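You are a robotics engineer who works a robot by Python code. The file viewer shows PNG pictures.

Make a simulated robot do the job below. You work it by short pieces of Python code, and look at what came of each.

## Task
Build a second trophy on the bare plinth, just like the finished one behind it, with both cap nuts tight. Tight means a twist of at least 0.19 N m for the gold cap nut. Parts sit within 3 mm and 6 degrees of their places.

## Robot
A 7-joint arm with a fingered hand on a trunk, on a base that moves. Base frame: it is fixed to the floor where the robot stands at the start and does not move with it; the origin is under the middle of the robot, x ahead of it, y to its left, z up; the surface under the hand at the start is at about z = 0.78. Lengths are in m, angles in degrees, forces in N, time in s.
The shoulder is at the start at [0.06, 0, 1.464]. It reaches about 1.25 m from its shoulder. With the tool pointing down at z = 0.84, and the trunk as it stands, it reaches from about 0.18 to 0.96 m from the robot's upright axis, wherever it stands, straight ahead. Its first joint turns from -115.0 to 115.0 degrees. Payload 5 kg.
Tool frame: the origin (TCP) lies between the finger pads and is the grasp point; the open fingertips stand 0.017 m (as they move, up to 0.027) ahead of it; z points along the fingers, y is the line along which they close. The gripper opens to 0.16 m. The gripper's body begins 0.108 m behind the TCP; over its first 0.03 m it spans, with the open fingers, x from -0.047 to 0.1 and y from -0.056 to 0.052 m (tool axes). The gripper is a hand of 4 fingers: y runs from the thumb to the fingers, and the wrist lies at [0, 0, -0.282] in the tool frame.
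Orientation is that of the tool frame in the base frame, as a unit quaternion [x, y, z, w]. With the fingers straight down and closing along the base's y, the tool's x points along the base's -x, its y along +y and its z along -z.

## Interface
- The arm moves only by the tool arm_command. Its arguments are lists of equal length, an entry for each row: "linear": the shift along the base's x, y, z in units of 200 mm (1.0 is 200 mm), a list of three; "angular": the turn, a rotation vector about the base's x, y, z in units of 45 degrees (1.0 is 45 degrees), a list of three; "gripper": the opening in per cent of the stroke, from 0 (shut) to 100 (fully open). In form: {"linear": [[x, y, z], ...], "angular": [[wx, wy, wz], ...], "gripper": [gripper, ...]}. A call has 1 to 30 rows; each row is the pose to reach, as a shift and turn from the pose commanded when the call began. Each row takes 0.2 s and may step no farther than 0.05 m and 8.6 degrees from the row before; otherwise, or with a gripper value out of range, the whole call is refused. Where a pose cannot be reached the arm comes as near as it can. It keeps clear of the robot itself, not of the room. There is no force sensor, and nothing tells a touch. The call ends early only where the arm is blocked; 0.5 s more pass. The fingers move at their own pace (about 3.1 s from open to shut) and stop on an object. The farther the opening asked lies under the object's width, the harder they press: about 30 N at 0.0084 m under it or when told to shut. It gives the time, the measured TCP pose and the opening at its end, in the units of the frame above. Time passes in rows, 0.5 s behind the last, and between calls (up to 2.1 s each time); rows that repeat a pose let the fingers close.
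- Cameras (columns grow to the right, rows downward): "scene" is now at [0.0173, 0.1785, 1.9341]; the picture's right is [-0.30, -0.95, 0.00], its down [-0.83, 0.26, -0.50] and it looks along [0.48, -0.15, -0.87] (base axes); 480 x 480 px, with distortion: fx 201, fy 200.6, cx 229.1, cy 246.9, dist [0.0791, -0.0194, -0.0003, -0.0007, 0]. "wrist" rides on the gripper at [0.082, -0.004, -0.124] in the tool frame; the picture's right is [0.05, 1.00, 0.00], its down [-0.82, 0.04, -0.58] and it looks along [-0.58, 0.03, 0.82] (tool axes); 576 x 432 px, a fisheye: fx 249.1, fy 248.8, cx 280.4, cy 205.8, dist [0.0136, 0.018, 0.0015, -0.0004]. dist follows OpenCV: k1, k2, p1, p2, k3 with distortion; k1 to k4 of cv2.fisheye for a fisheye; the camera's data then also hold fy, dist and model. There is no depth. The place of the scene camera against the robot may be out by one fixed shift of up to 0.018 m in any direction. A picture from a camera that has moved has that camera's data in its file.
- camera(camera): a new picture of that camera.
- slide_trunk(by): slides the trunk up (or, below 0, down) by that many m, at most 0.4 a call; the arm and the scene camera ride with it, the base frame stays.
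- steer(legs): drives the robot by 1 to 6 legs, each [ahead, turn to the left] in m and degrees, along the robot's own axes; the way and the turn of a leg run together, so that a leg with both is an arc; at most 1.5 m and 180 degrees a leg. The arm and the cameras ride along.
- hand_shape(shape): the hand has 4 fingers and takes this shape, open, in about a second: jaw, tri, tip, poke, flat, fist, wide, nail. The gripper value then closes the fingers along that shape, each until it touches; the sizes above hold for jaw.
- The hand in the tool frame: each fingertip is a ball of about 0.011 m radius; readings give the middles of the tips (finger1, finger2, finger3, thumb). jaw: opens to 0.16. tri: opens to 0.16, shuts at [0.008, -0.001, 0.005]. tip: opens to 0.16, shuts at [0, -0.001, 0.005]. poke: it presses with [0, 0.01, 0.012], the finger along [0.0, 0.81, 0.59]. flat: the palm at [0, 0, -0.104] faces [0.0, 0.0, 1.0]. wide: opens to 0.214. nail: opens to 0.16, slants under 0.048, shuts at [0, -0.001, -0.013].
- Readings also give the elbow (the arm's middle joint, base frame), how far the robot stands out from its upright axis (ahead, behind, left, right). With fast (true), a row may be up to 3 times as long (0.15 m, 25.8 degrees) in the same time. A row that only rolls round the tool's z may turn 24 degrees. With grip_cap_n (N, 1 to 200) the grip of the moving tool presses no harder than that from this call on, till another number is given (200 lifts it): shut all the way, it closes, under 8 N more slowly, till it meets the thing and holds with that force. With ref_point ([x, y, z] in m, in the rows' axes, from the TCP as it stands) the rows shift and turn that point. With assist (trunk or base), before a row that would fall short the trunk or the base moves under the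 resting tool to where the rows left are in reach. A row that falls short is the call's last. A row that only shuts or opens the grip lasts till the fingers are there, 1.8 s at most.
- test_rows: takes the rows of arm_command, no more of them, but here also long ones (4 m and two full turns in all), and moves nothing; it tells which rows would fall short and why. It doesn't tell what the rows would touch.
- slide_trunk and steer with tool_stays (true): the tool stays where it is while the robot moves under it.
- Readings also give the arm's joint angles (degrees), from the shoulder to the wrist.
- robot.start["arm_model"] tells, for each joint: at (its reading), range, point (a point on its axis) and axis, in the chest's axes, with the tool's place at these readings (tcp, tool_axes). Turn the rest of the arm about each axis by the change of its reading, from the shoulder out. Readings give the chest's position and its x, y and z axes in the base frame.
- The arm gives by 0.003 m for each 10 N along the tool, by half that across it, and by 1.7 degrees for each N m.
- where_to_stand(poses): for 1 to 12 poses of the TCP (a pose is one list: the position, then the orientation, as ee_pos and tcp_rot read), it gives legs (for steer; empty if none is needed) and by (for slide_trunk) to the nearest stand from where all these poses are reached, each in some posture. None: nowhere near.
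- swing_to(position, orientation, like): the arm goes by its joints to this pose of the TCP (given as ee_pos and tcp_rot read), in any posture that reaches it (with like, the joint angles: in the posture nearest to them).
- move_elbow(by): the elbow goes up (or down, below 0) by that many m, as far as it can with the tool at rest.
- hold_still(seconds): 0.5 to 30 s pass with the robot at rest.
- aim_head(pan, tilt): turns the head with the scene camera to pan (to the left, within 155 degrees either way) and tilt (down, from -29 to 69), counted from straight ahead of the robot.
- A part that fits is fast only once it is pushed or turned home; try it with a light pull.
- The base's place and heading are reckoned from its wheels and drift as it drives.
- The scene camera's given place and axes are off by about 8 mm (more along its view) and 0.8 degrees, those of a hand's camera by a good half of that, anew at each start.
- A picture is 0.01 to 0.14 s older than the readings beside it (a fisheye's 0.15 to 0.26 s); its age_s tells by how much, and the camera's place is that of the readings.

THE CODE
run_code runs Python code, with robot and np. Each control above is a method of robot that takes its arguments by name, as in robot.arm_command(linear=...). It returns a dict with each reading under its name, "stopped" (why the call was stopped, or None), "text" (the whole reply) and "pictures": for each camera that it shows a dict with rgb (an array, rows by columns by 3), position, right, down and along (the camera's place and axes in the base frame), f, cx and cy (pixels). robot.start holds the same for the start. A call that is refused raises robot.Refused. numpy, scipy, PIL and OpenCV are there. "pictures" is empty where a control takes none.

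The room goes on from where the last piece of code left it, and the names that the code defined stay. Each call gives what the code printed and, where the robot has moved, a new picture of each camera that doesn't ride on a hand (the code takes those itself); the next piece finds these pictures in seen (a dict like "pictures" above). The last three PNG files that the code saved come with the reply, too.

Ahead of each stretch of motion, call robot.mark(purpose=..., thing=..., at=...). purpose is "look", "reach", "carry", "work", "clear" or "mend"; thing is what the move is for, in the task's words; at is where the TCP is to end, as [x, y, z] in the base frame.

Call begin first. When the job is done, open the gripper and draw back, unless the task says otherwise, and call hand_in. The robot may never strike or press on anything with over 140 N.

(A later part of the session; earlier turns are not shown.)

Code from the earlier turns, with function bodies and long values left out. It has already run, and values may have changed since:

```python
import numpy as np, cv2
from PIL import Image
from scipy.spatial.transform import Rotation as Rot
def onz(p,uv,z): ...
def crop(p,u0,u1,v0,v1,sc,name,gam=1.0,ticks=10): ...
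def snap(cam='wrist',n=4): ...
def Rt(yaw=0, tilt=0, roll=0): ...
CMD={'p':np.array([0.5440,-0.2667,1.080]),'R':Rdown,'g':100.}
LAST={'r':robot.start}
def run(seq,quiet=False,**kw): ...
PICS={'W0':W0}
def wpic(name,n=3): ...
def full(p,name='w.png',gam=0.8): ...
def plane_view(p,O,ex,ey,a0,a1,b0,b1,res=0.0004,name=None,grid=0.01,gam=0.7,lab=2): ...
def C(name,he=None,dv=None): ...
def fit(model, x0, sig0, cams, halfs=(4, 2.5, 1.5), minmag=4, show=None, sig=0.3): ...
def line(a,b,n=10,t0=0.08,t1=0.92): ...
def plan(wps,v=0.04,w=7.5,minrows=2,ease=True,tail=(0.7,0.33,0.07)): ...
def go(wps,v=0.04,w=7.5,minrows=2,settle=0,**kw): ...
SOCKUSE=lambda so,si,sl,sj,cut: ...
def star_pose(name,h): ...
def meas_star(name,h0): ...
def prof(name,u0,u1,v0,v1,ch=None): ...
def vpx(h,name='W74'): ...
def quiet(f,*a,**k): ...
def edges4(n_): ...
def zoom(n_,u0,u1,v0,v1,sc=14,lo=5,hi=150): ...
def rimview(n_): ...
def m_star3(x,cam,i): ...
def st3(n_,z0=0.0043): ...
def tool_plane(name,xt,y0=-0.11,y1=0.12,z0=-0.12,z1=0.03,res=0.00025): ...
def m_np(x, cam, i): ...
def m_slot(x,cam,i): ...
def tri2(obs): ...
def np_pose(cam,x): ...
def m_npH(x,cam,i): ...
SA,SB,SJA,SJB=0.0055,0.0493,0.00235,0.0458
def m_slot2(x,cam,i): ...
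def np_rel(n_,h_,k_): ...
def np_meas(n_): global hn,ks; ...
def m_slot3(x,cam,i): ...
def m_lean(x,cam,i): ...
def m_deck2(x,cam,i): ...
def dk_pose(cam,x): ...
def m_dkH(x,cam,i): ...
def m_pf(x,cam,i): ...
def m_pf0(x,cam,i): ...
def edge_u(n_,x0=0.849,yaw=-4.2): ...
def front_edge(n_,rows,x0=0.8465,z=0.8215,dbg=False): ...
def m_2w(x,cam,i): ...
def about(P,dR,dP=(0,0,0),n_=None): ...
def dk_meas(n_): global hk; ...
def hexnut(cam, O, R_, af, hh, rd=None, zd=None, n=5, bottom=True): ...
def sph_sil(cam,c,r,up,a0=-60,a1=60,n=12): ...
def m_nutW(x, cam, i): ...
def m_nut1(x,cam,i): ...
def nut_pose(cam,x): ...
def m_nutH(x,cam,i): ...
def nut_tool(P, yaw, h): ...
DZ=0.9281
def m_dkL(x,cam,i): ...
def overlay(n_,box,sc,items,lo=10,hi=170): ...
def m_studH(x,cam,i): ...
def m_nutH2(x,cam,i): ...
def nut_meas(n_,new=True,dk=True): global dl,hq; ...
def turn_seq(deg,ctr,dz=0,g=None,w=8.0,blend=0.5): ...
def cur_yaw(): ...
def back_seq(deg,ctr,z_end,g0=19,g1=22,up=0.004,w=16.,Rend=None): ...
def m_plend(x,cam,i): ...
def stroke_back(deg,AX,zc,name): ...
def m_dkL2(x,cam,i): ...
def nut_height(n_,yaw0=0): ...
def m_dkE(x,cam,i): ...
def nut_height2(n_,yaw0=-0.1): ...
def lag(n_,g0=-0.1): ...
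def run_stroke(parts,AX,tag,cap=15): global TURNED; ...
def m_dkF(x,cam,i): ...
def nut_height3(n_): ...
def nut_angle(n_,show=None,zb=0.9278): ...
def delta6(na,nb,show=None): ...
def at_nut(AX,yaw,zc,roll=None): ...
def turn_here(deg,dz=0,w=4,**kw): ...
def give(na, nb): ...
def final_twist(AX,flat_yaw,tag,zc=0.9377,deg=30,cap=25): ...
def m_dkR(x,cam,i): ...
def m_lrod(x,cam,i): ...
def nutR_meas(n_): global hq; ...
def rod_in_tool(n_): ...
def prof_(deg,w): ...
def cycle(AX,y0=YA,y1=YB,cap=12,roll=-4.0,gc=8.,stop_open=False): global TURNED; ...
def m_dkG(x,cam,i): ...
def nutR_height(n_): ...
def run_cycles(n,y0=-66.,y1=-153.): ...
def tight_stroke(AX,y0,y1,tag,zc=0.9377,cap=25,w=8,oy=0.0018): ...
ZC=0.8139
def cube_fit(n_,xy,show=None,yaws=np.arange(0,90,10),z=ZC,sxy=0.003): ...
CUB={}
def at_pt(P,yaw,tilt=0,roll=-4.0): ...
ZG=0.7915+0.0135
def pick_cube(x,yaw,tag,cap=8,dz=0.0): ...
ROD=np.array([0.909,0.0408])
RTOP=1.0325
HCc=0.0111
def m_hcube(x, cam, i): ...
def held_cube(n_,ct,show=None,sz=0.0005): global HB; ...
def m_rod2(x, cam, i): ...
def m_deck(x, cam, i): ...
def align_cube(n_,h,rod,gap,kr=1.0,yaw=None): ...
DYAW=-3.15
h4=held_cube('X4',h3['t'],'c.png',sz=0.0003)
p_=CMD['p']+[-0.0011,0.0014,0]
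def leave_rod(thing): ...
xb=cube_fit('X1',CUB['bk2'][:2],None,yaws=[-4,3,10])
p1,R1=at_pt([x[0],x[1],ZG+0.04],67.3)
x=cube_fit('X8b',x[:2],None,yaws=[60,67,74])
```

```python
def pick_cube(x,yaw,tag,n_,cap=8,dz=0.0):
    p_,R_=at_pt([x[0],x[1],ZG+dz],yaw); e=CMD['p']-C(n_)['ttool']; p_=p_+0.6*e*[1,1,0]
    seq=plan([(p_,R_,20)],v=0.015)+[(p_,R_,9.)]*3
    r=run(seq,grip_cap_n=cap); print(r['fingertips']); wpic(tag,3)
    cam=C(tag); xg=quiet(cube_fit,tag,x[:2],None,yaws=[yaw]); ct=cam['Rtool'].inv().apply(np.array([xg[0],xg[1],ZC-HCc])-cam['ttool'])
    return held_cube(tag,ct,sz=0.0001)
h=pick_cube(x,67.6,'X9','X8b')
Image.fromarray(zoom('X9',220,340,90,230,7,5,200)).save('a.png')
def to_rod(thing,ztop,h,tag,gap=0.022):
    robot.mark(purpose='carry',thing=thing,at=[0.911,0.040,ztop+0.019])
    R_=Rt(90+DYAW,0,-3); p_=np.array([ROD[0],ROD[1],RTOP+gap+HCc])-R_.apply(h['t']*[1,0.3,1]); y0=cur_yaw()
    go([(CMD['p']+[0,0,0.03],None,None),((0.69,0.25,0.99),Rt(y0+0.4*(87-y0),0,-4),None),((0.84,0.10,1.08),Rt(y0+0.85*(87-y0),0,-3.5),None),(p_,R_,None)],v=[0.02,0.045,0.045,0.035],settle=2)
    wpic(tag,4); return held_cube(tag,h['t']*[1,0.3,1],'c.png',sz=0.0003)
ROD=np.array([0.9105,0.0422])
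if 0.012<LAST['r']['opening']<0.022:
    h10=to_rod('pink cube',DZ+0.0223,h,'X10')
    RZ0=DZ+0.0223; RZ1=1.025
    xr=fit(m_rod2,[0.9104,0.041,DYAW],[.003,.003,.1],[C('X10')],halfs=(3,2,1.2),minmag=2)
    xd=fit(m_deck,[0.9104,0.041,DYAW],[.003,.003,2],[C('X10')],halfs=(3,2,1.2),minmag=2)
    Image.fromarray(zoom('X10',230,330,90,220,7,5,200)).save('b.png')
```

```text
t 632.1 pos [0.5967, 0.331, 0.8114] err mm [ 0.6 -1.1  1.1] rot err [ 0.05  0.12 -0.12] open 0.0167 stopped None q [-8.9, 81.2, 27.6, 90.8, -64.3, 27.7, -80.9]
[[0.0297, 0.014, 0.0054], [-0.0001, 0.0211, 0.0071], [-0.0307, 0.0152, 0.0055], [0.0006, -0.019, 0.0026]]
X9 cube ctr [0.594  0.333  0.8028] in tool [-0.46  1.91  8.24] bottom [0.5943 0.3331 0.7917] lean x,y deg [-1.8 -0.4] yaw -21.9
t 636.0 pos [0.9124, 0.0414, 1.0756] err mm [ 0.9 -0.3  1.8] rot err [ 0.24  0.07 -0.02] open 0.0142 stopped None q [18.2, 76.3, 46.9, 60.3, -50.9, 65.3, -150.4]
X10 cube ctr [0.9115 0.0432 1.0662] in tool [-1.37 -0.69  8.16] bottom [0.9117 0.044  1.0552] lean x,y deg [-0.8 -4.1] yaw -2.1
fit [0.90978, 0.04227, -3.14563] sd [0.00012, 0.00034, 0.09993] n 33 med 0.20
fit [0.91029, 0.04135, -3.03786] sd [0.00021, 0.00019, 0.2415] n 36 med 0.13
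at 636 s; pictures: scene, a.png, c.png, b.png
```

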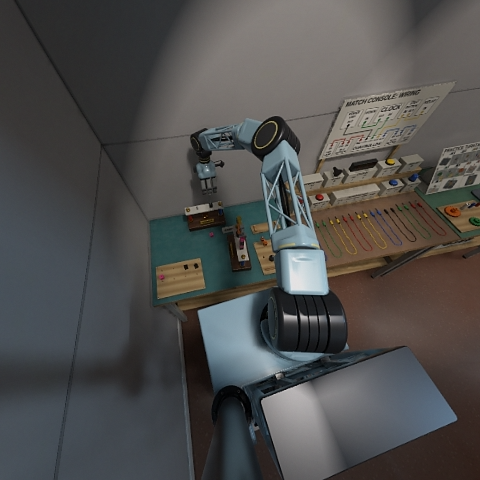

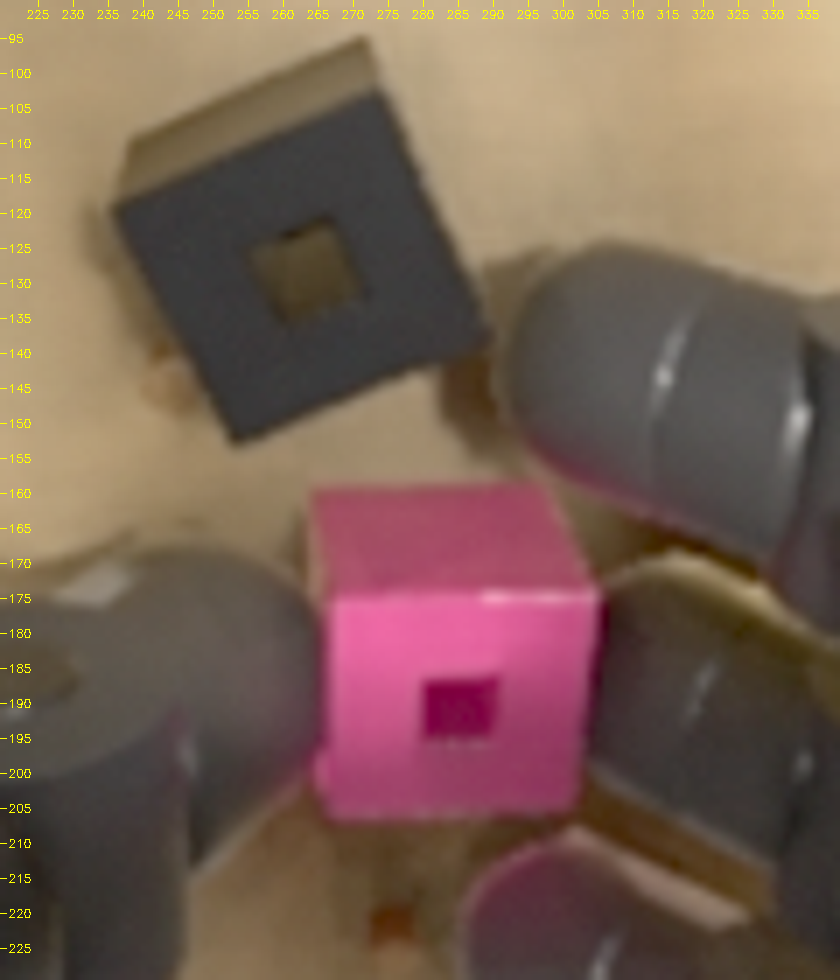

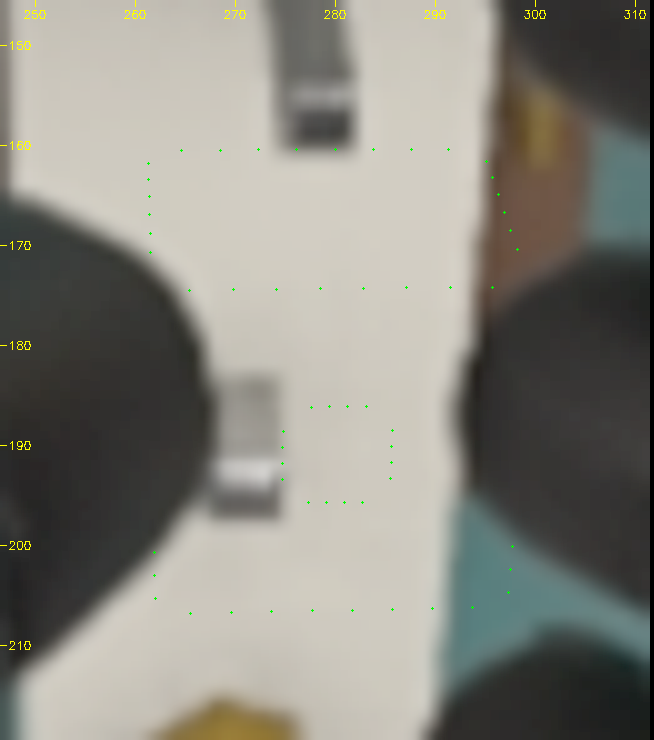

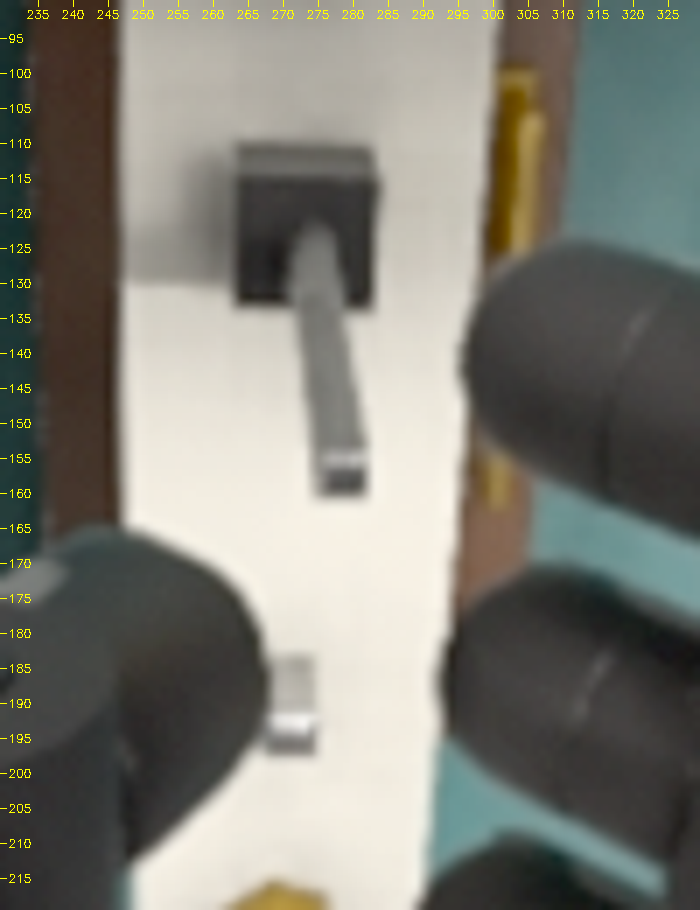

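```python
full(PICS['X10'],'a.png'); s=snap('scene',6); crop(s,145,275,190,310,8,'b.png',0.8); print(LAST['r']['text'])
```

```text
time: 636.0
ee_pos: [0.9124, 0.0414, 1.0756]
tcp_rot: [-0.687, 0.726, 0.021, -0.017]
opening: 0.0142
shape: jaw
fingertips: [[0.0293, 0.0172, 0.0071], [0.0005, 0.0183, 0.0059], [-0.0293, 0.0169, 0.0056], [-0.0001, -0.0185, 0.0041]]
joint angles: [18.2, 76.3, 46.9, 60.3, -50.9, 65.3, -150.4]
elbow: [0.5356, -0.1259, 1.5452]
joints allow a turn about the tool's z of: [360.0, -20.0]
trunk travel left (down, up): [-0.809, 0.181]
robot x, y, heading: [-0.0012, -0.0003, -0.1]
stands out: [0.991, 0.31, 0.35, 0.35]
chest position: [-0.0006, 0.0002, 1.4561]
chest axes: [[1.0, 0.0, -0.0002], [0.0, 1.0, 0.0], [0.0002, 0.0, 1.0]]
head pan, tilt: [-17.7, 60.0]
at 636 s; pictures: a.png, b.png
```

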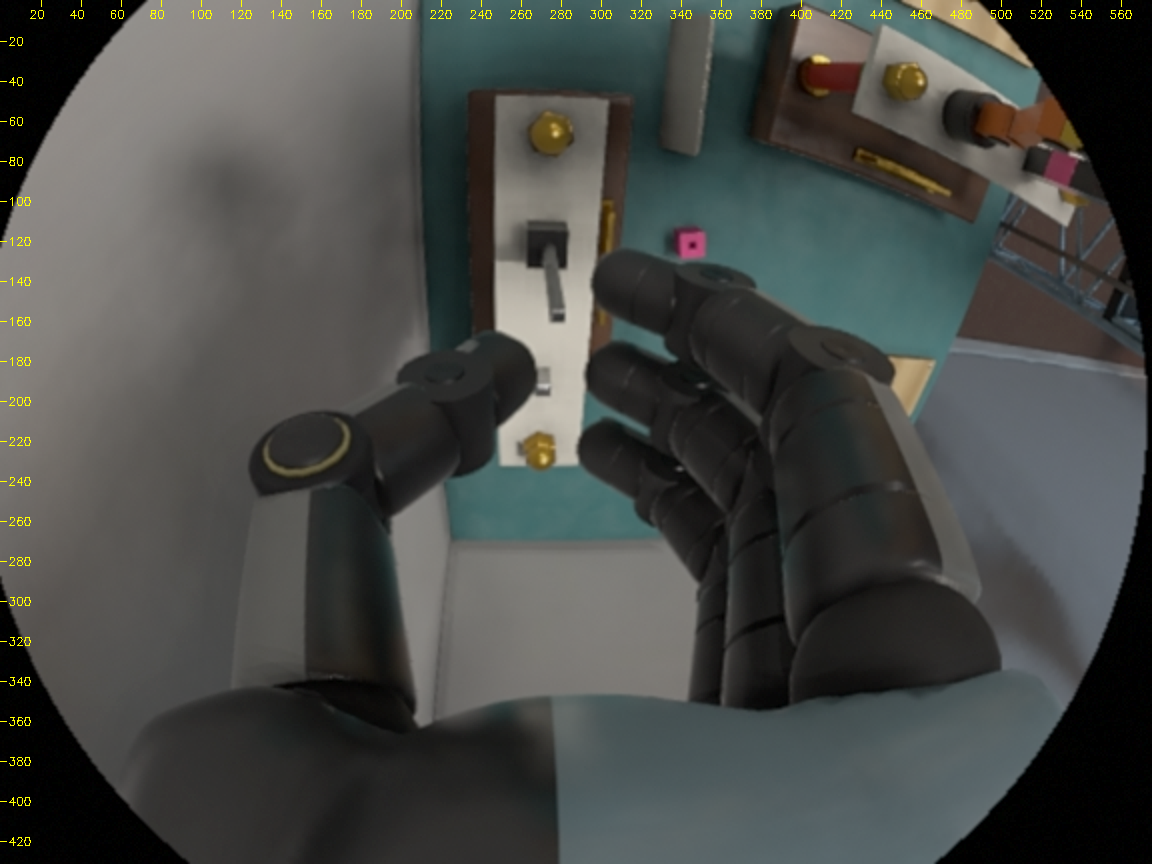

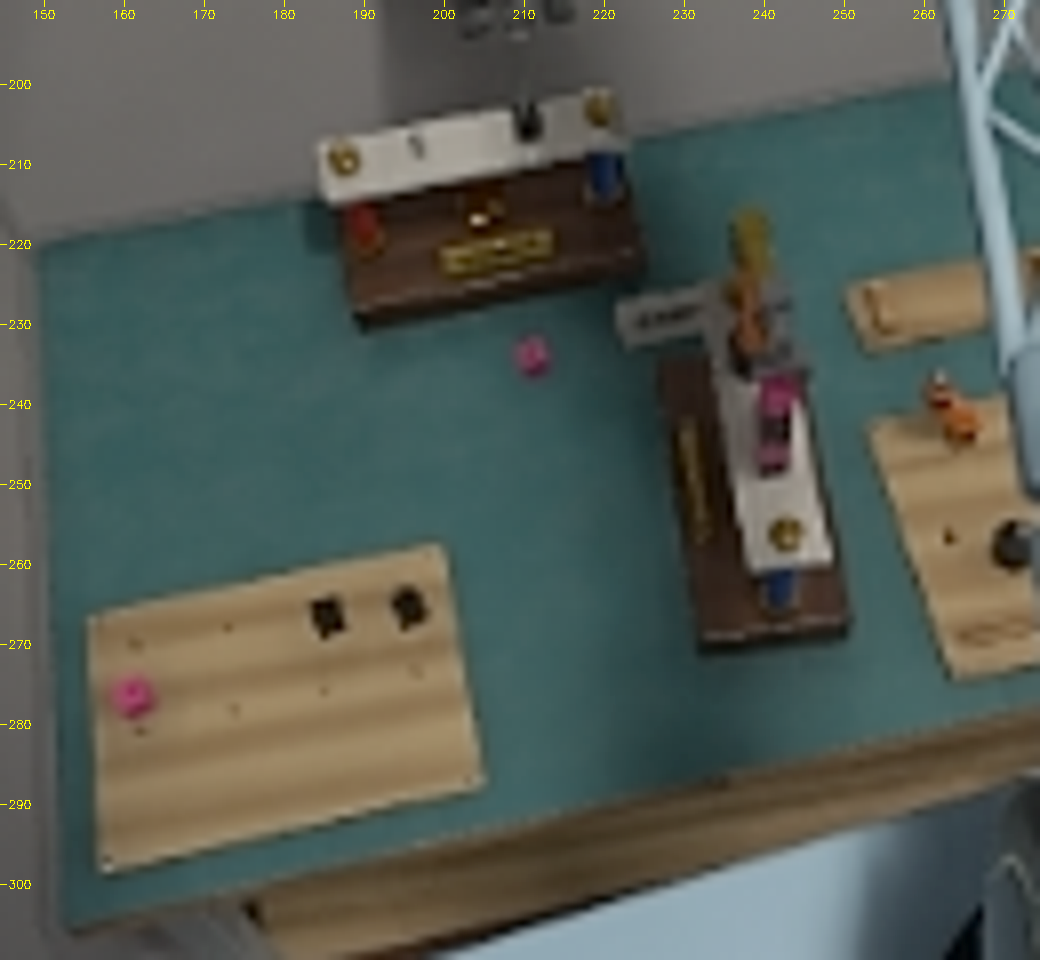

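```python
cam=C('X10'); P=onz(cam,np.array([[345.5,121.5]]),0.8073)[0]; print(P)
x=cube_fit('X10',P[:2],'c.png',z=0.8073)
a=plane_view(cam,(0,0,0.785),(0,-1,0),(1,0,0),-0.2,0.15,0.62,0.92,res=0.0004,name='a.png')
for uv,z in (((348,76),0.785),((331,75),0.785),((315,46),0.8215),((305,175),0.8215),((376,68),0.785),((383,72),0.8215),((490,103),0.8215)): print(uv,z,np.round(onz(cam,np.array([uv],float),z)[0],4))
Image.fromarray(np.hstack([zoom(n_,270,370,30,190,6,5,200) for n_ in ('X3','X10')])).save('b.png')
```

```text
[0.7839 0.0802 0.8073]
fit [0.78304, 0.08158, 0.8073, 7.68229, 0.01117, 0.00333] sd [0.00021, 0.00021, 0.0001, 1.76647, 9e-05, 9e-05] n 44 med 0.11
(348, 76) 0.785 [0.7793 0.0046 0.785 ]
(331, 75) 0.785 [0.8089 0.0047 0.785 ]
(315, 46) 0.8215 [ 0.8445 -0.0424  0.8215]
(305, 175) 0.8215 [0.8518 0.1754 0.8215]
(376, 68) 0.785 [ 0.7297 -0.014   0.785 ]
(383, 72) 0.8215 [ 0.7334 -0.0112  0.8215]
(490, 103) 0.8215 [0.4767 0.0085 0.8215]
at 636 s; pictures: c.png, a.png, b.png
```

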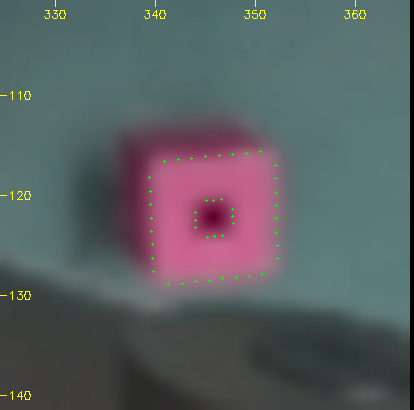

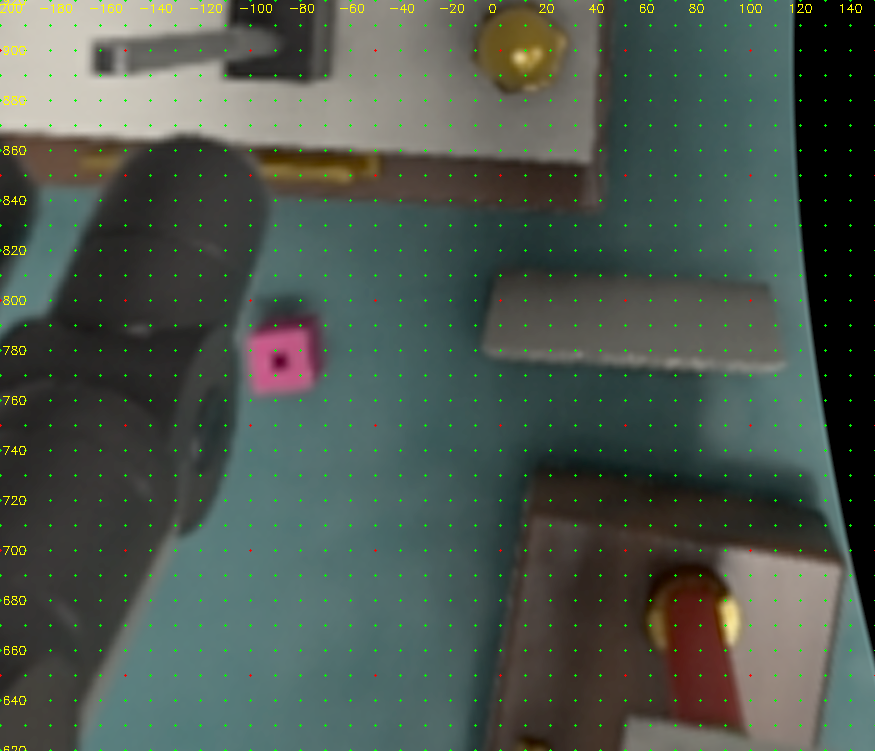

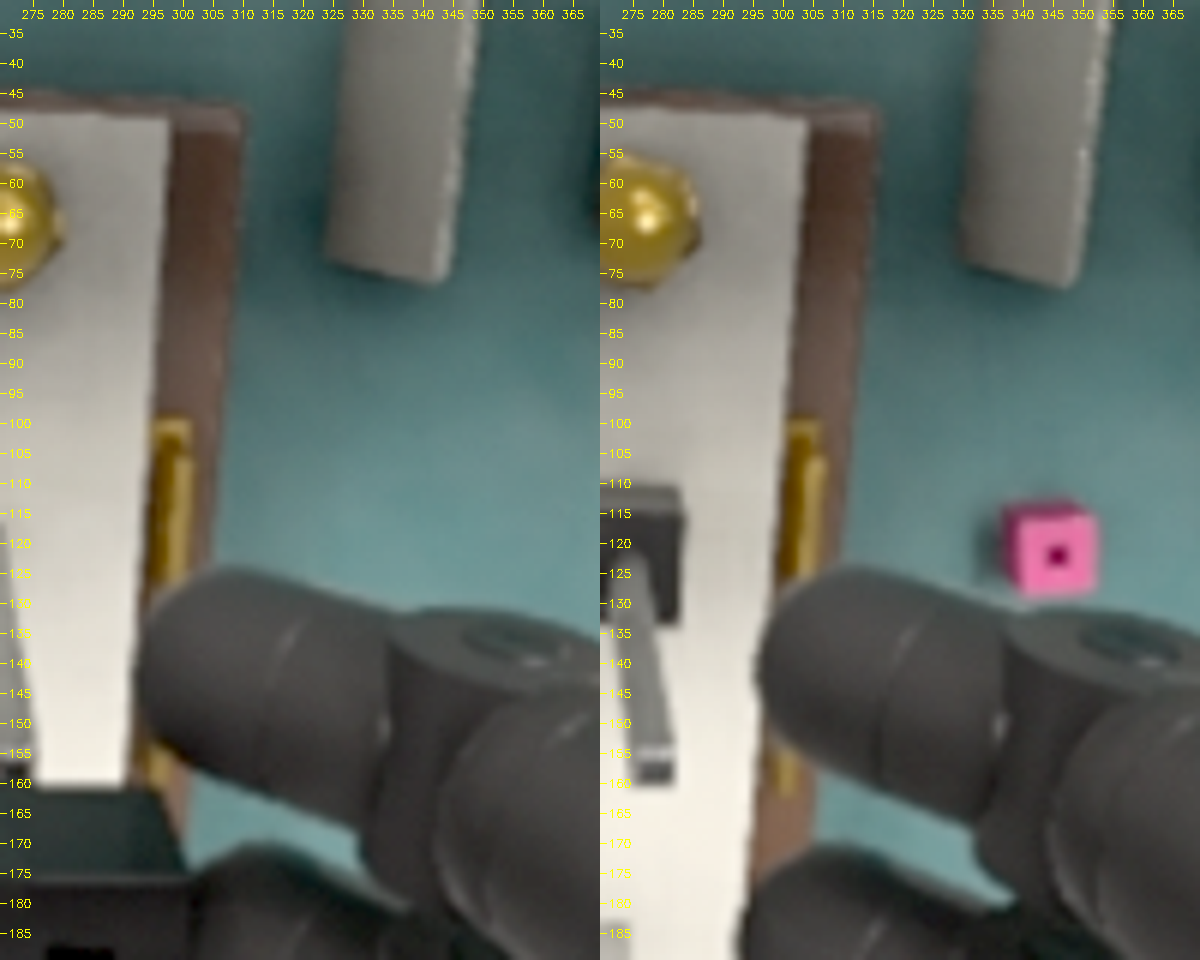

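```python
tri2([('X10',(348,76)),('X0',(220.5,152))])
robot.mark(purpose='mend',thing='pink cube (fell on the table)',at=[0.783,0.0816,0.802])
p1,R1=at_pt([0.783,0.0816,0.785+0.012+0.04],7.7,0,-3)
go([((0.84,0.07,1.065),Rt(55,0,-3),16),((0.787,0.085,0.96),Rt(12,0,-3),20),(p1,R1,21)],v=0.04,w=8.2,settle=2)
wpic('X11',3); full(PICS['X11'],'a.png'); x=cube_fit('X11',(0.783,0.0816),'c.png',z=0.8073,yaws=[0,7,14])
```

```text
[0.7927 0.0007 0.8311] [ 1.16  0.71  1.17 -0.84]
t 639.5 pos [0.7832, 0.0826, 0.843] err mm [0.2 0.8 0.7] rot err [-0.01 -0.09  0.22] open 0.0314 stopped None q [10.5, 80.5, 24.1, 78.2, -44.3, 30.6, -63.9]
fit [0.78061, 0.0818, 0.8073, 6.6666, 0.01122, 0.00329] sd [0.00012, 0.0001, 0.0001, 0.91194, 6e-05, 8e-05] n 44 med 0.20
at 640 s; pictures: scene, a.png, c.png
```

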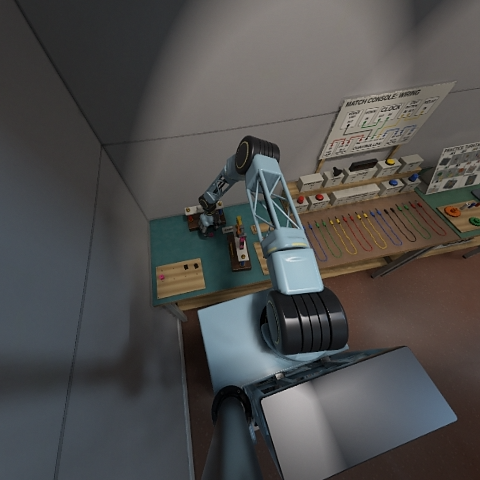

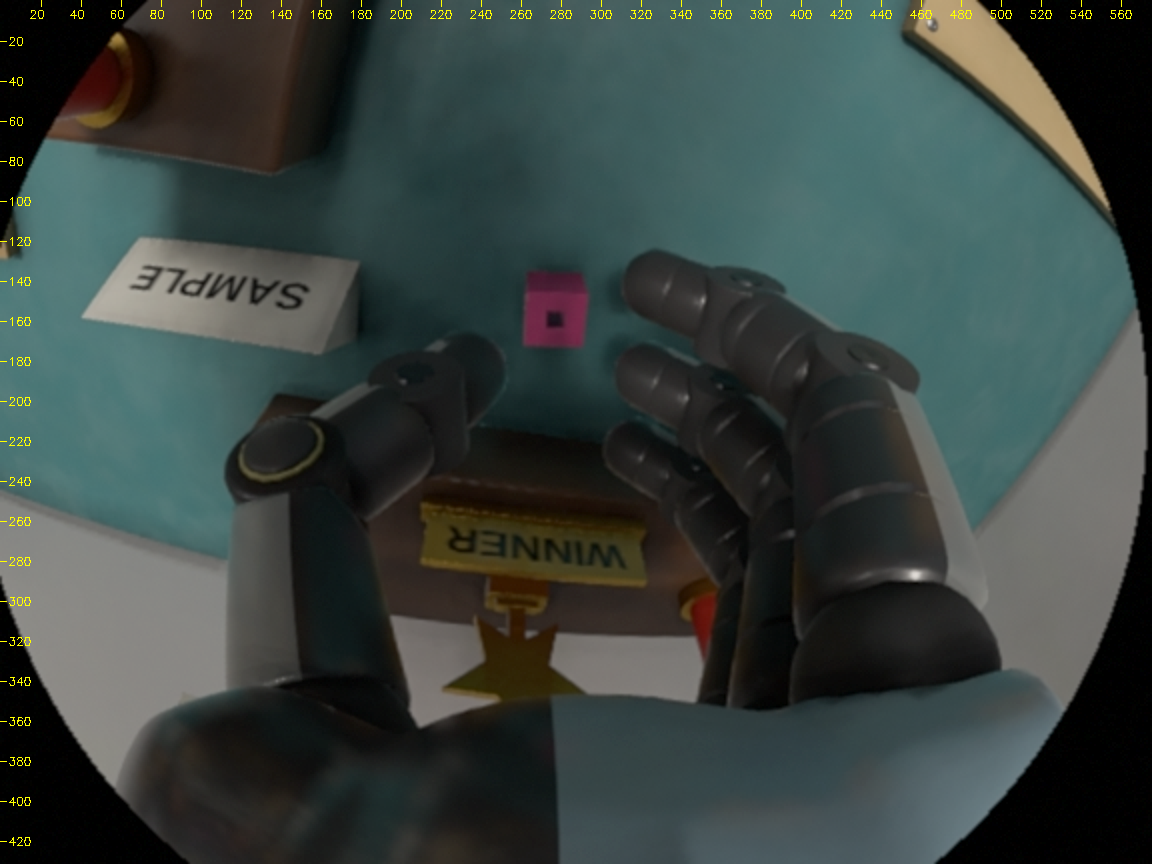

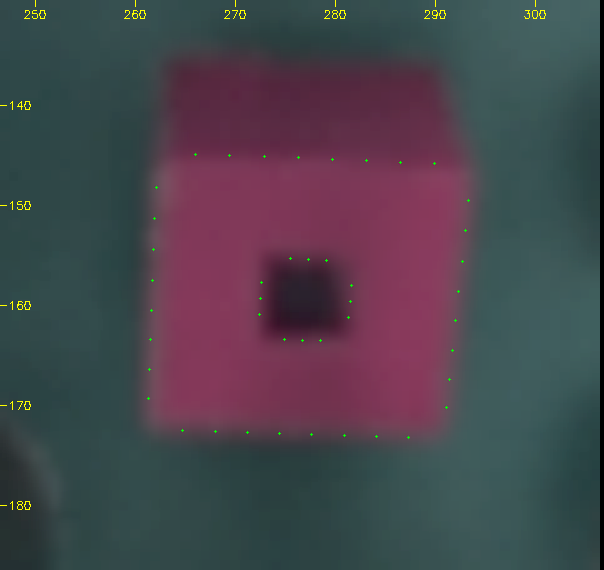

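```python
def pick_cube(x,yaw,tag,n_,cap=12,zs=0.7915,roll=-3,g=8.):
    p_,R_=at_pt([x[0],x[1],zs+0.0117],yaw,0,roll); e=CMD['p']-C(n_)['ttool']; p_=p_+0.6*e*[1,1,0]
    seq=plan([(p_,R_,20)],v=0.015)+[(p_,R_,g)]*3
    r=run(seq,grip_cap_n=cap); print(r['fingertips']); wpic(tag,3)
    cam=C(tag); xg=quiet(cube_fit,tag,x[:2],None,yaws=[yaw],z=zs+0.0224); ct=cam['Rtool'].inv().apply(np.array([xg[0],xg[1],zs+0.0224-HCc])-cam['ttool'])
    return held_cube(tag,ct,sz=0.0001)
h=pick_cube(x,6.9,'X12','X11',zs=0.785)
robot.mark(purpose='carry',thing='pink cube',at=[0.911,0.040,DZ+0.04])
go([(CMD['p']+[0,0.004,0.06],None,None)],v=0.02,settle=1); wpic('X13',3); h13=held_cube('X13',h['t'],sz=0.001); print(LAST['r']['fingertips'])
Image.fromarray(np.hstack([zoom(n_,230,330,120,230,7,5,200) for n_ in ('X12','X13')])).save('b.png')
```

```text
t 642.0 pos [0.7805, 0.0813, 0.8021] err mm [-0.2 -0.4  0.1] rot err [-0.01 -0.07 -0.02] open 0.0178 stopped None q [9.8, 84.4, 23.2, 74.7, -44.2, 29.6, -63.8]
[[0.0293, 0.0123, 0.0043], [0.0002, 0.022, 0.0072], [-0.0298, 0.0148, 0.0033], [-0.0001, -0.0188, 0.0022]]
X12 cube ctr [0.7805 0.0824 0.7963] in tool [0.13 0.98 6.12] bottom [0.7808 0.0811 0.7853] lean x,y deg [-1.9  6.6] yaw 5.7
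t 643.3 pos [0.7806, 0.0851, 0.8624] err mm [-0.1 -0.6  0.4] rot err [-0.01 -0.07 -0.02] open 0.0169 stopped None q [10.3, 78.1, 23.9, 80.3, -43.2, 30.6, -62.8]
X13 cube ctr [0.781  0.0872 0.8556] in tool [-0.11  1.19  6.68] bottom [0.7812 0.0859 0.8446] lean x,y deg [-1.   6.6] yaw 7.2
[[0.0304, 0.0116, 0.0038], [0.0002, 0.022, 0.0072], [-0.0297, 0.0143, 0.0046], [-0.0001, -0.0188, 0.0022]]
at 643 s; pictures: scene, b.png
```

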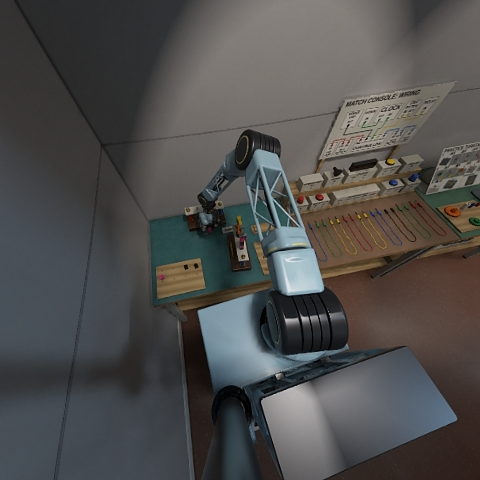

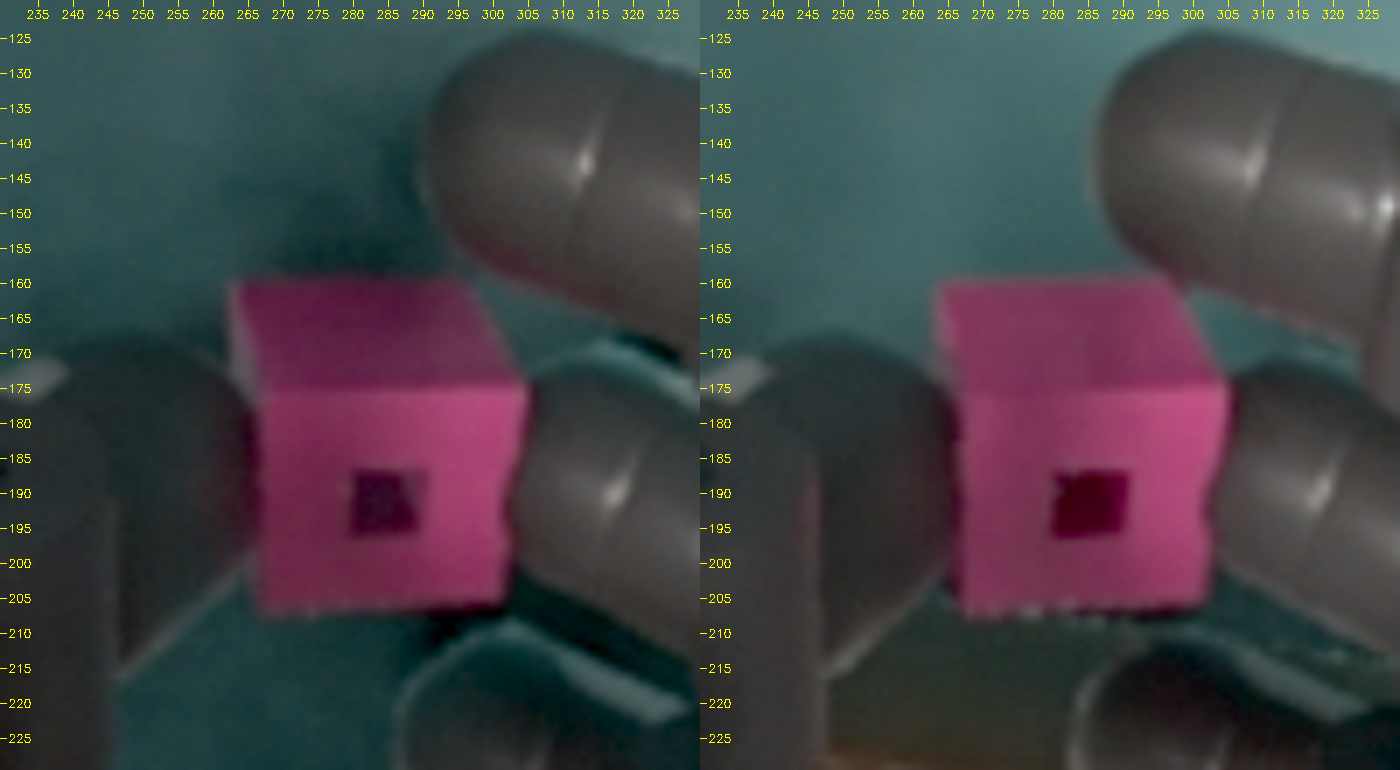

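```python
def m_rod2(x,cam,i):
    d=cam['position'][:2]-np.array(x[:2]); k=np.round((np.degrees(np.arctan2(d[1],d[0]))+90)/90)*90
    Rb=Rot.from_euler('z',x[2]+k,degrees=True); q=0.003; P=lambda a,b,z:np.array([x[0],x[1],0])+Rb.apply([a,b,z])
    loc=Rb.inv().apply(cam['position']-np.array([x[0],x[1],0])); out=[]
    for s in (1,-1):
        b=q if s*loc[0]>q else -q
        out.append(line(P(s*q,b,RZ0+0.008),P(s*q,b,RZ1),14))
    return out
def m_stack(x,cam,i):
    # top face of the cube stack (x,y,yaw) at RZ0, plus the rod's sides
    d=cam['position'][:2]-np.array(x[:2]); k=np.round((np.degrees(np.arctan2(d[1],d[0])))/90)*90
    Rb=Rot.from_euler('z',x[2]+k,degrees=True); h=HCc; P=lambda a,b,z:np.array([x[0],x[1],0])+Rb.apply([a,b,z])
    out=[line(P(h,-h,RZ0),P(h,h,RZ0),8,.1,.9),line(P(h,-h,DZ),P(h,h,DZ),8,.1,.9),line(P(h,-h,RZ0),P(-h,-h,RZ0),6,.1,SB),line(P(h,h,RZ0),P(-h,h,RZ0),6,.1,SB)]
    if SB>0.8: out+=[line(P(-h,-h,RZ0),P(-h,-0.005,RZ0),3,.2,.8),line(P(-h,h,RZ0),P(-h,0.005,RZ0),3,.2,.8)]
    return out+(m_rod2([x[0],x[1],DYAW],cam,i) if RZ1>RZ0+0.012 else [])
SB=0.9
R_=Rt(DYAW,0,-8); p_=np.array([0.911,0.041,RTOP+0.022+HCc])-R_.apply(h13['t']*[1,0.5,1])
go([((0.80,0.08,0.98),Rt(3,0,-5),None),((0.86,0.055,1.068),Rt(-1,0,-7),None),(p_,R_,None)],v=[0.035,0.035,0.025],settle=2)
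wpic('X14',4); h14=held_cube('X14',h13['t'],'c.png',sz=0.0005); print(LAST['r']['fingertips'])
RZ0=DZ+0.0223; RZ1=1.025
xs=fit(m_stack,[0.9105,0.0412,DYAW],[.003,.003,2],[C('X14')],halfs=(3,2,1.2),minmag=2,show='a.png')
Image.fromarray(zoom('X14',230,330,90,220,7,5,200)).save('b.png')
```

```text
t 646.4 pos [0.9124, 0.0388, 1.073] err mm [ 1.6 -0.7  0.9] rot err [-0.43 -0.01  0.16] open 0.0138 stopped None q [17.2, 70.7, 34.5, 65.2, -31.7, 52.5, -70.7]
X14 cube ctr [0.9118 0.0405 1.0658] in tool [0.21 0.42 7.16] bottom [0.9121 0.0413 1.0547] lean x,y deg [-1.6 -4.2] yaw -3.9
[[0.0305, 0.0135, 0.0051], [-0.0002, 0.0209, 0.0072], [-0.0292, 0.0152, 0.0063], [-0.0003, -0.021, 0.005]]
fit [0.90996, 0.04029, -3.78161] sd [0.00016, 0.00012, 1.12638] n 57 med 0.26
at 646 s; pictures: scene, c.png, a.png, b.png
```

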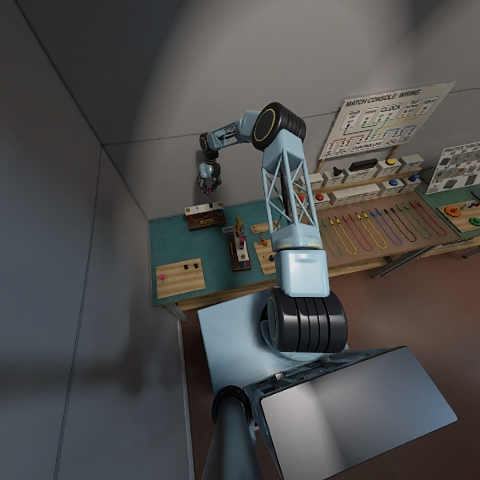

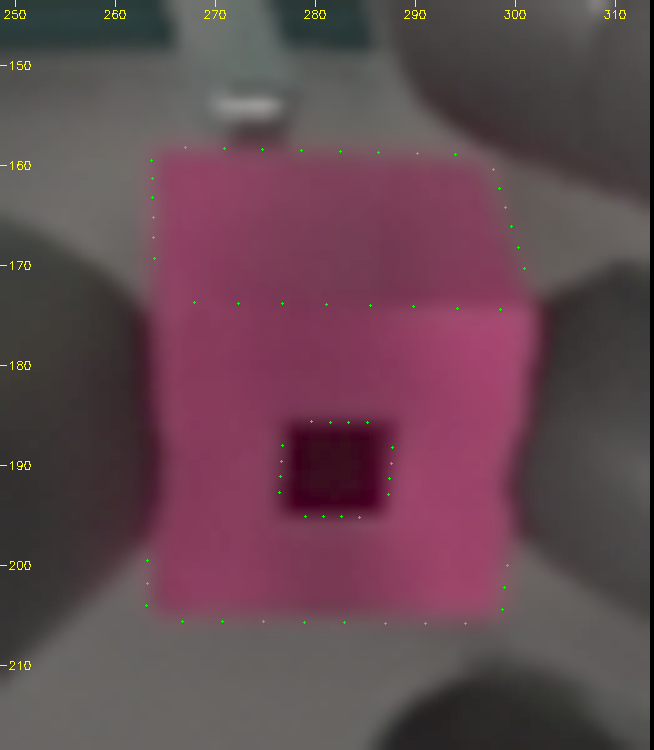

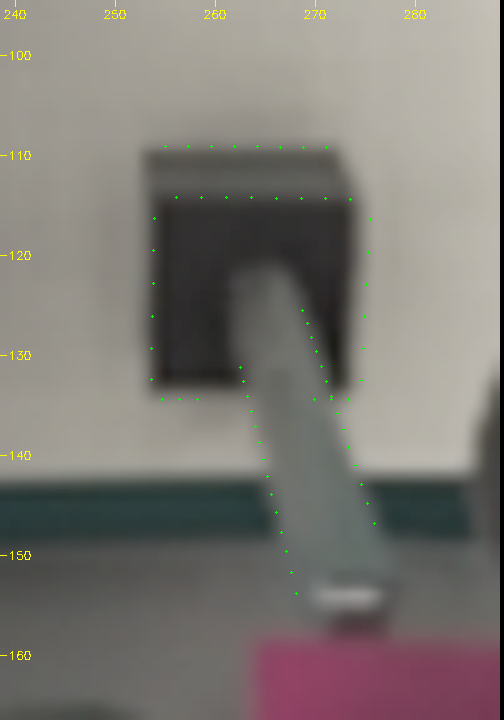

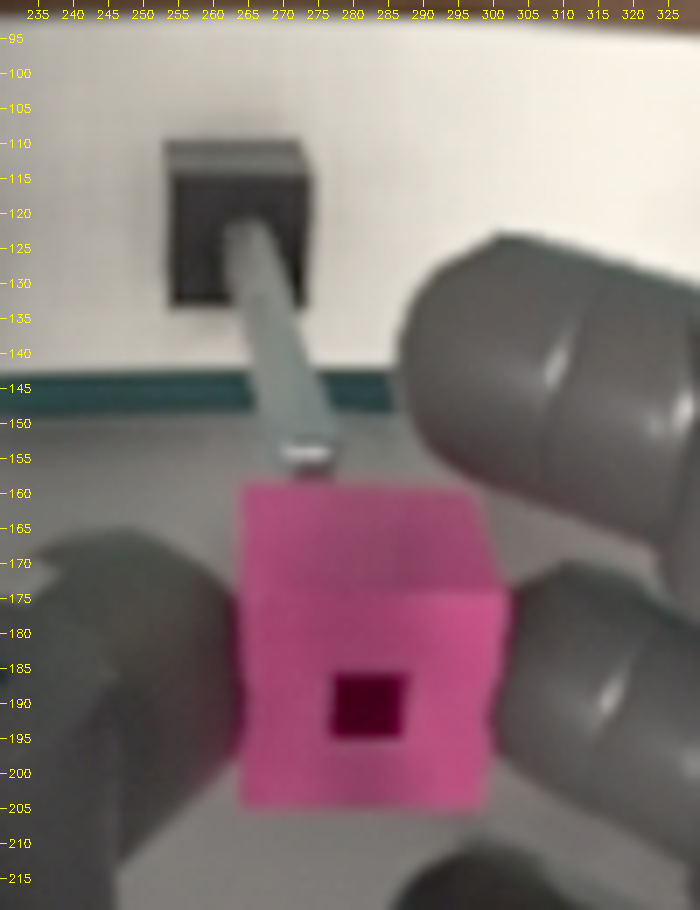

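```python
for n_,uv in (('X14',(273.2,154.0)),('X10',(278.2,154.8)),('X3',(272,154.7)),('X7',(257.5,145.5))): print(n_,np.round(onz(C(n_),np.array([uv]),1.0317)[0],4))
p_,R_=align_cube('X14',h14,(0.9111,0.0403),0.003,kr=0.9)
go([(p_,R_,None)],v=0.01,w=2,settle=2); wpic('X15',4)
h15=held_cube('X15',h14['t'],'c.png',sz=0.0003); RZ1=1.0
xs=fit(m_stack,[0.9100,0.0403,DYAW],[.003,.003,2],[C('X15')],halfs=(3,2,1.2),minmag=2,show='a.png'); print(LAST['r']['fingertips'])
```

```text
X14 [0.9077 0.0398 1.0317]
X10 [0.9099 0.0392 1.0317]
X3 [0.9102 0.0393 1.0317]
X7 [0.9088 0.0394 1.0317]
t 647.9 pos [0.9106, 0.0376, 1.055] err mm [ 0.3 -2.   2. ] rot err [-0.07  0.21  0.09] open 0.0139 stopped None q [14.9, 72.4, 33.3, 62.6, -34.2, 55.0, -69.0]
X15 cube ctr [0.9102 0.0396 1.0466] in tool [ 0.4  -0.    7.31] bottom [0.9101 0.0393 1.0355] lean x,y deg [0.8 1.1] yaw -2.6
fit [0.91033, 0.04056, -2.41185] sd [0.00014, 0.00012, 0.97232] n 60 med 0.25
[[0.0293, 0.0137, 0.0047], [-0.0002, 0.0209, 0.0072], [-0.0303, 0.0162, 0.0062], [-0.0003, -0.021, 0.005]]
at 648 s; pictures: scene, c.png, a.png
```

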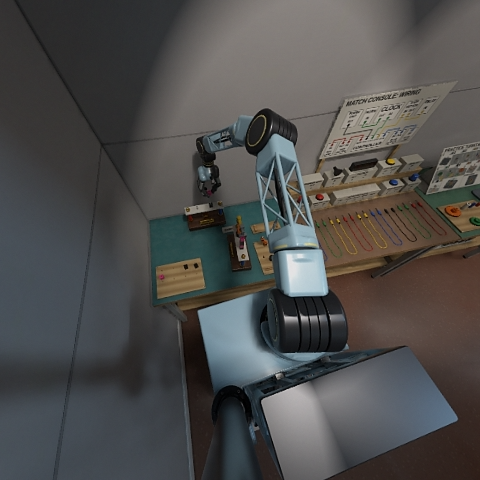

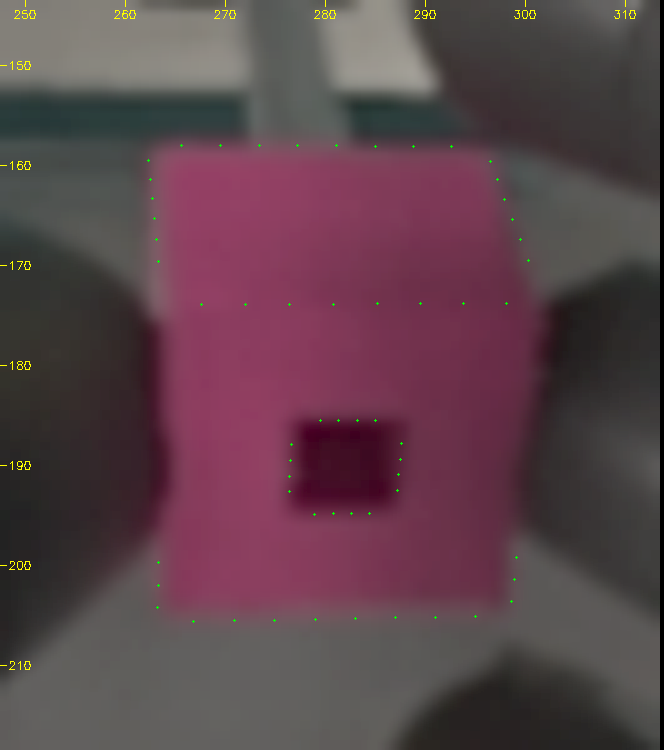

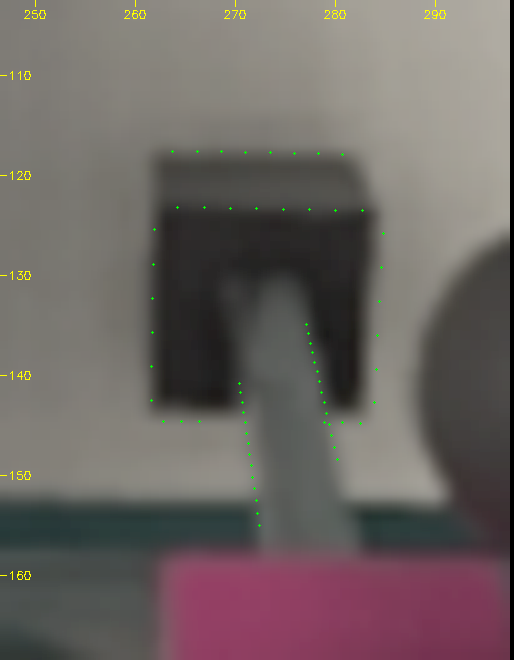

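```python
p_,R_=align_cube('X15',h15,(0.9110,0.0404),-0.008,kr=0.3)
go([(np.r_[p_[:2],CMD['p'][2]-0.001],R_,None),(p_,R_,None)],v=0.003,settle=1); wpic('X16',3)
h16=held_cube('X16',h15['t'],None,sz=0.0005); RZ1=0.99
xs=fit(m_stack,[0.9100,0.0403,DYAW],[.003,.003,2],[C('X16')],halfs=(3,2,1.2),minmag=2)
Image.fromarray(np.hstack([zoom(n_,230,330,100,220,7,5,200) for n_ in ('X15','X16')])).save('b.png')
```

```text
t 650.0 pos [0.9113, 0.04, 1.0424] err mm [ 0.1 -0.6  0.4] rot err [0.04 0.32 0.26] open 0.0147 stopped None q [14.9, 73.3, 33.2, 62.3, -34.1, 54.2, -69.3]
X16 cube ctr [0.9103 0.0397 1.0351] in tool [ 0.7  -0.51  7.16] bottom [0.9093 0.0395 1.0241] lean x,y deg [5.2 0.9] yaw -2.0
fit [0.91077, 0.03981, -3.11839] sd [0.00014, 0.00012, 1.14567] n 61 med 0.30
at 650 s; pictures: scene, b.png
```

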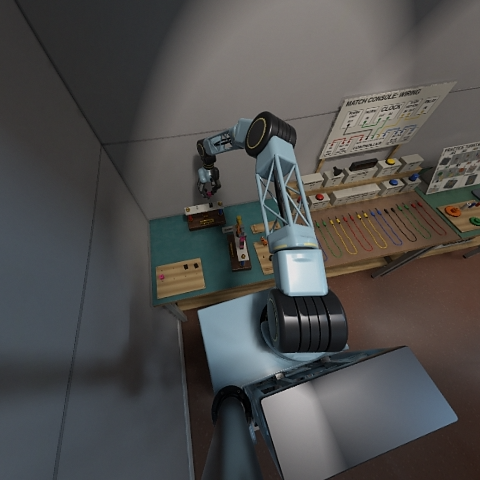

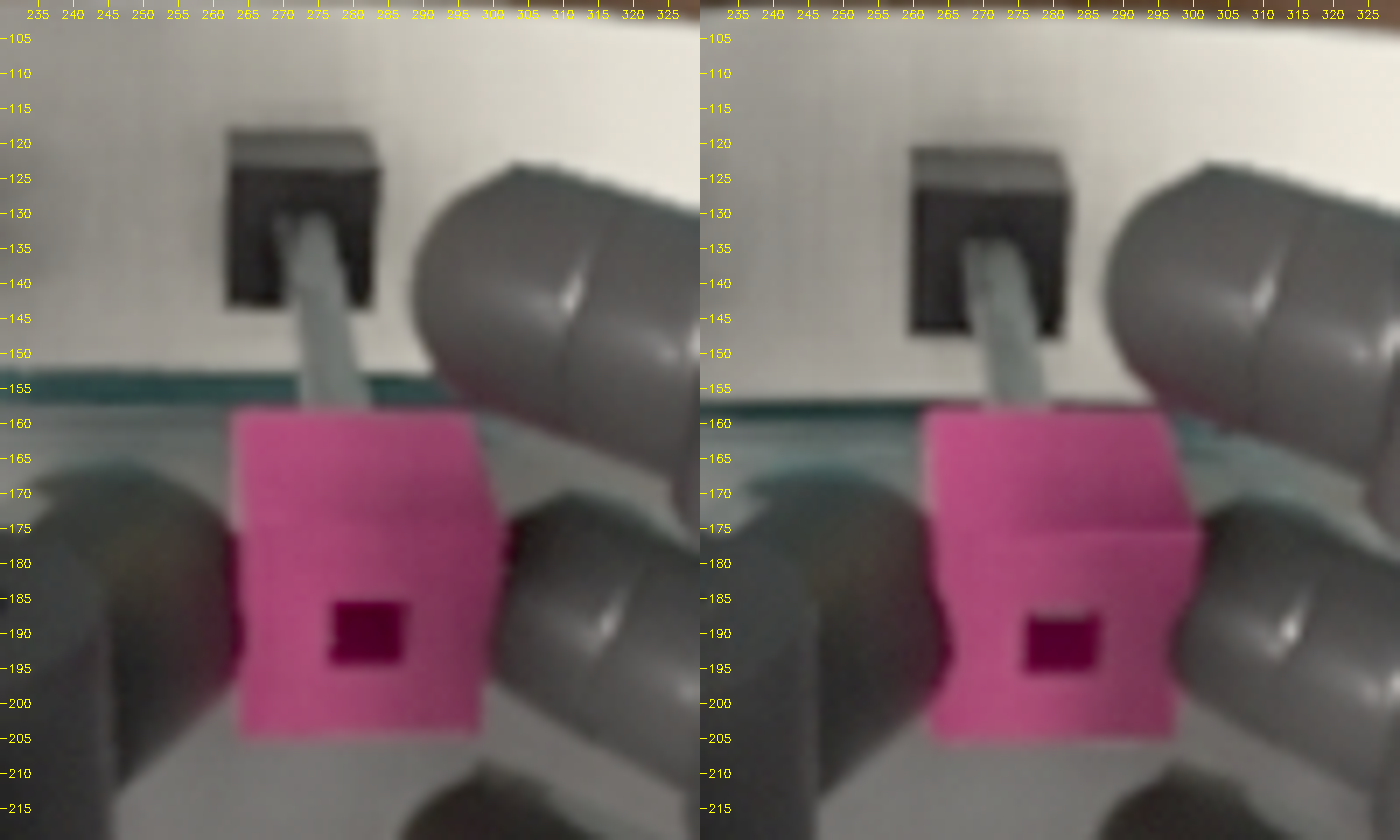

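```python
p_=CMD['p']+[-0.0006,-0.0003,0]
go([(p_+[0,0,-0.012],None,None),(p_+[0,0,-0.0735],None,None)],v=[0.006,0.014],settle=1); wpic('X17',3)
h17=held_cube('X17',h16['t'],None,sz=0.0008)
Image.fromarray(np.hstack([zoom(n_,220,340,110,260,6,5,200) for n_ in ('X16','X17')])).save('b.png'); print(LAST['r']['fingertips'])
```

```text
t 652.5 pos [0.9124, 0.0395, 0.9688] err mm [ 1.8 -0.8  0.3] rot err [ 0.03 -0.25  0.12] open 0.0126 stopped None q [13.5, 79.1, 31.3, 59.0, -34.9, 50.6, -69.9]
X17 cube ctr [0.9112 0.0403 0.9611] in tool [-0.05 -0.37  7.96] bottom [0.9112 0.0405 0.95  ] lean x,y deg [ 0.2 -1.2] yaw -2.8
[[0.0295, 0.0129, 0.0047], [-0.0001, 0.019, 0.006], [-0.0295, 0.0153, 0.0058], [-0.0005, -0.0201, 0.0044]]
at 652 s; pictures: scene, b.png
```

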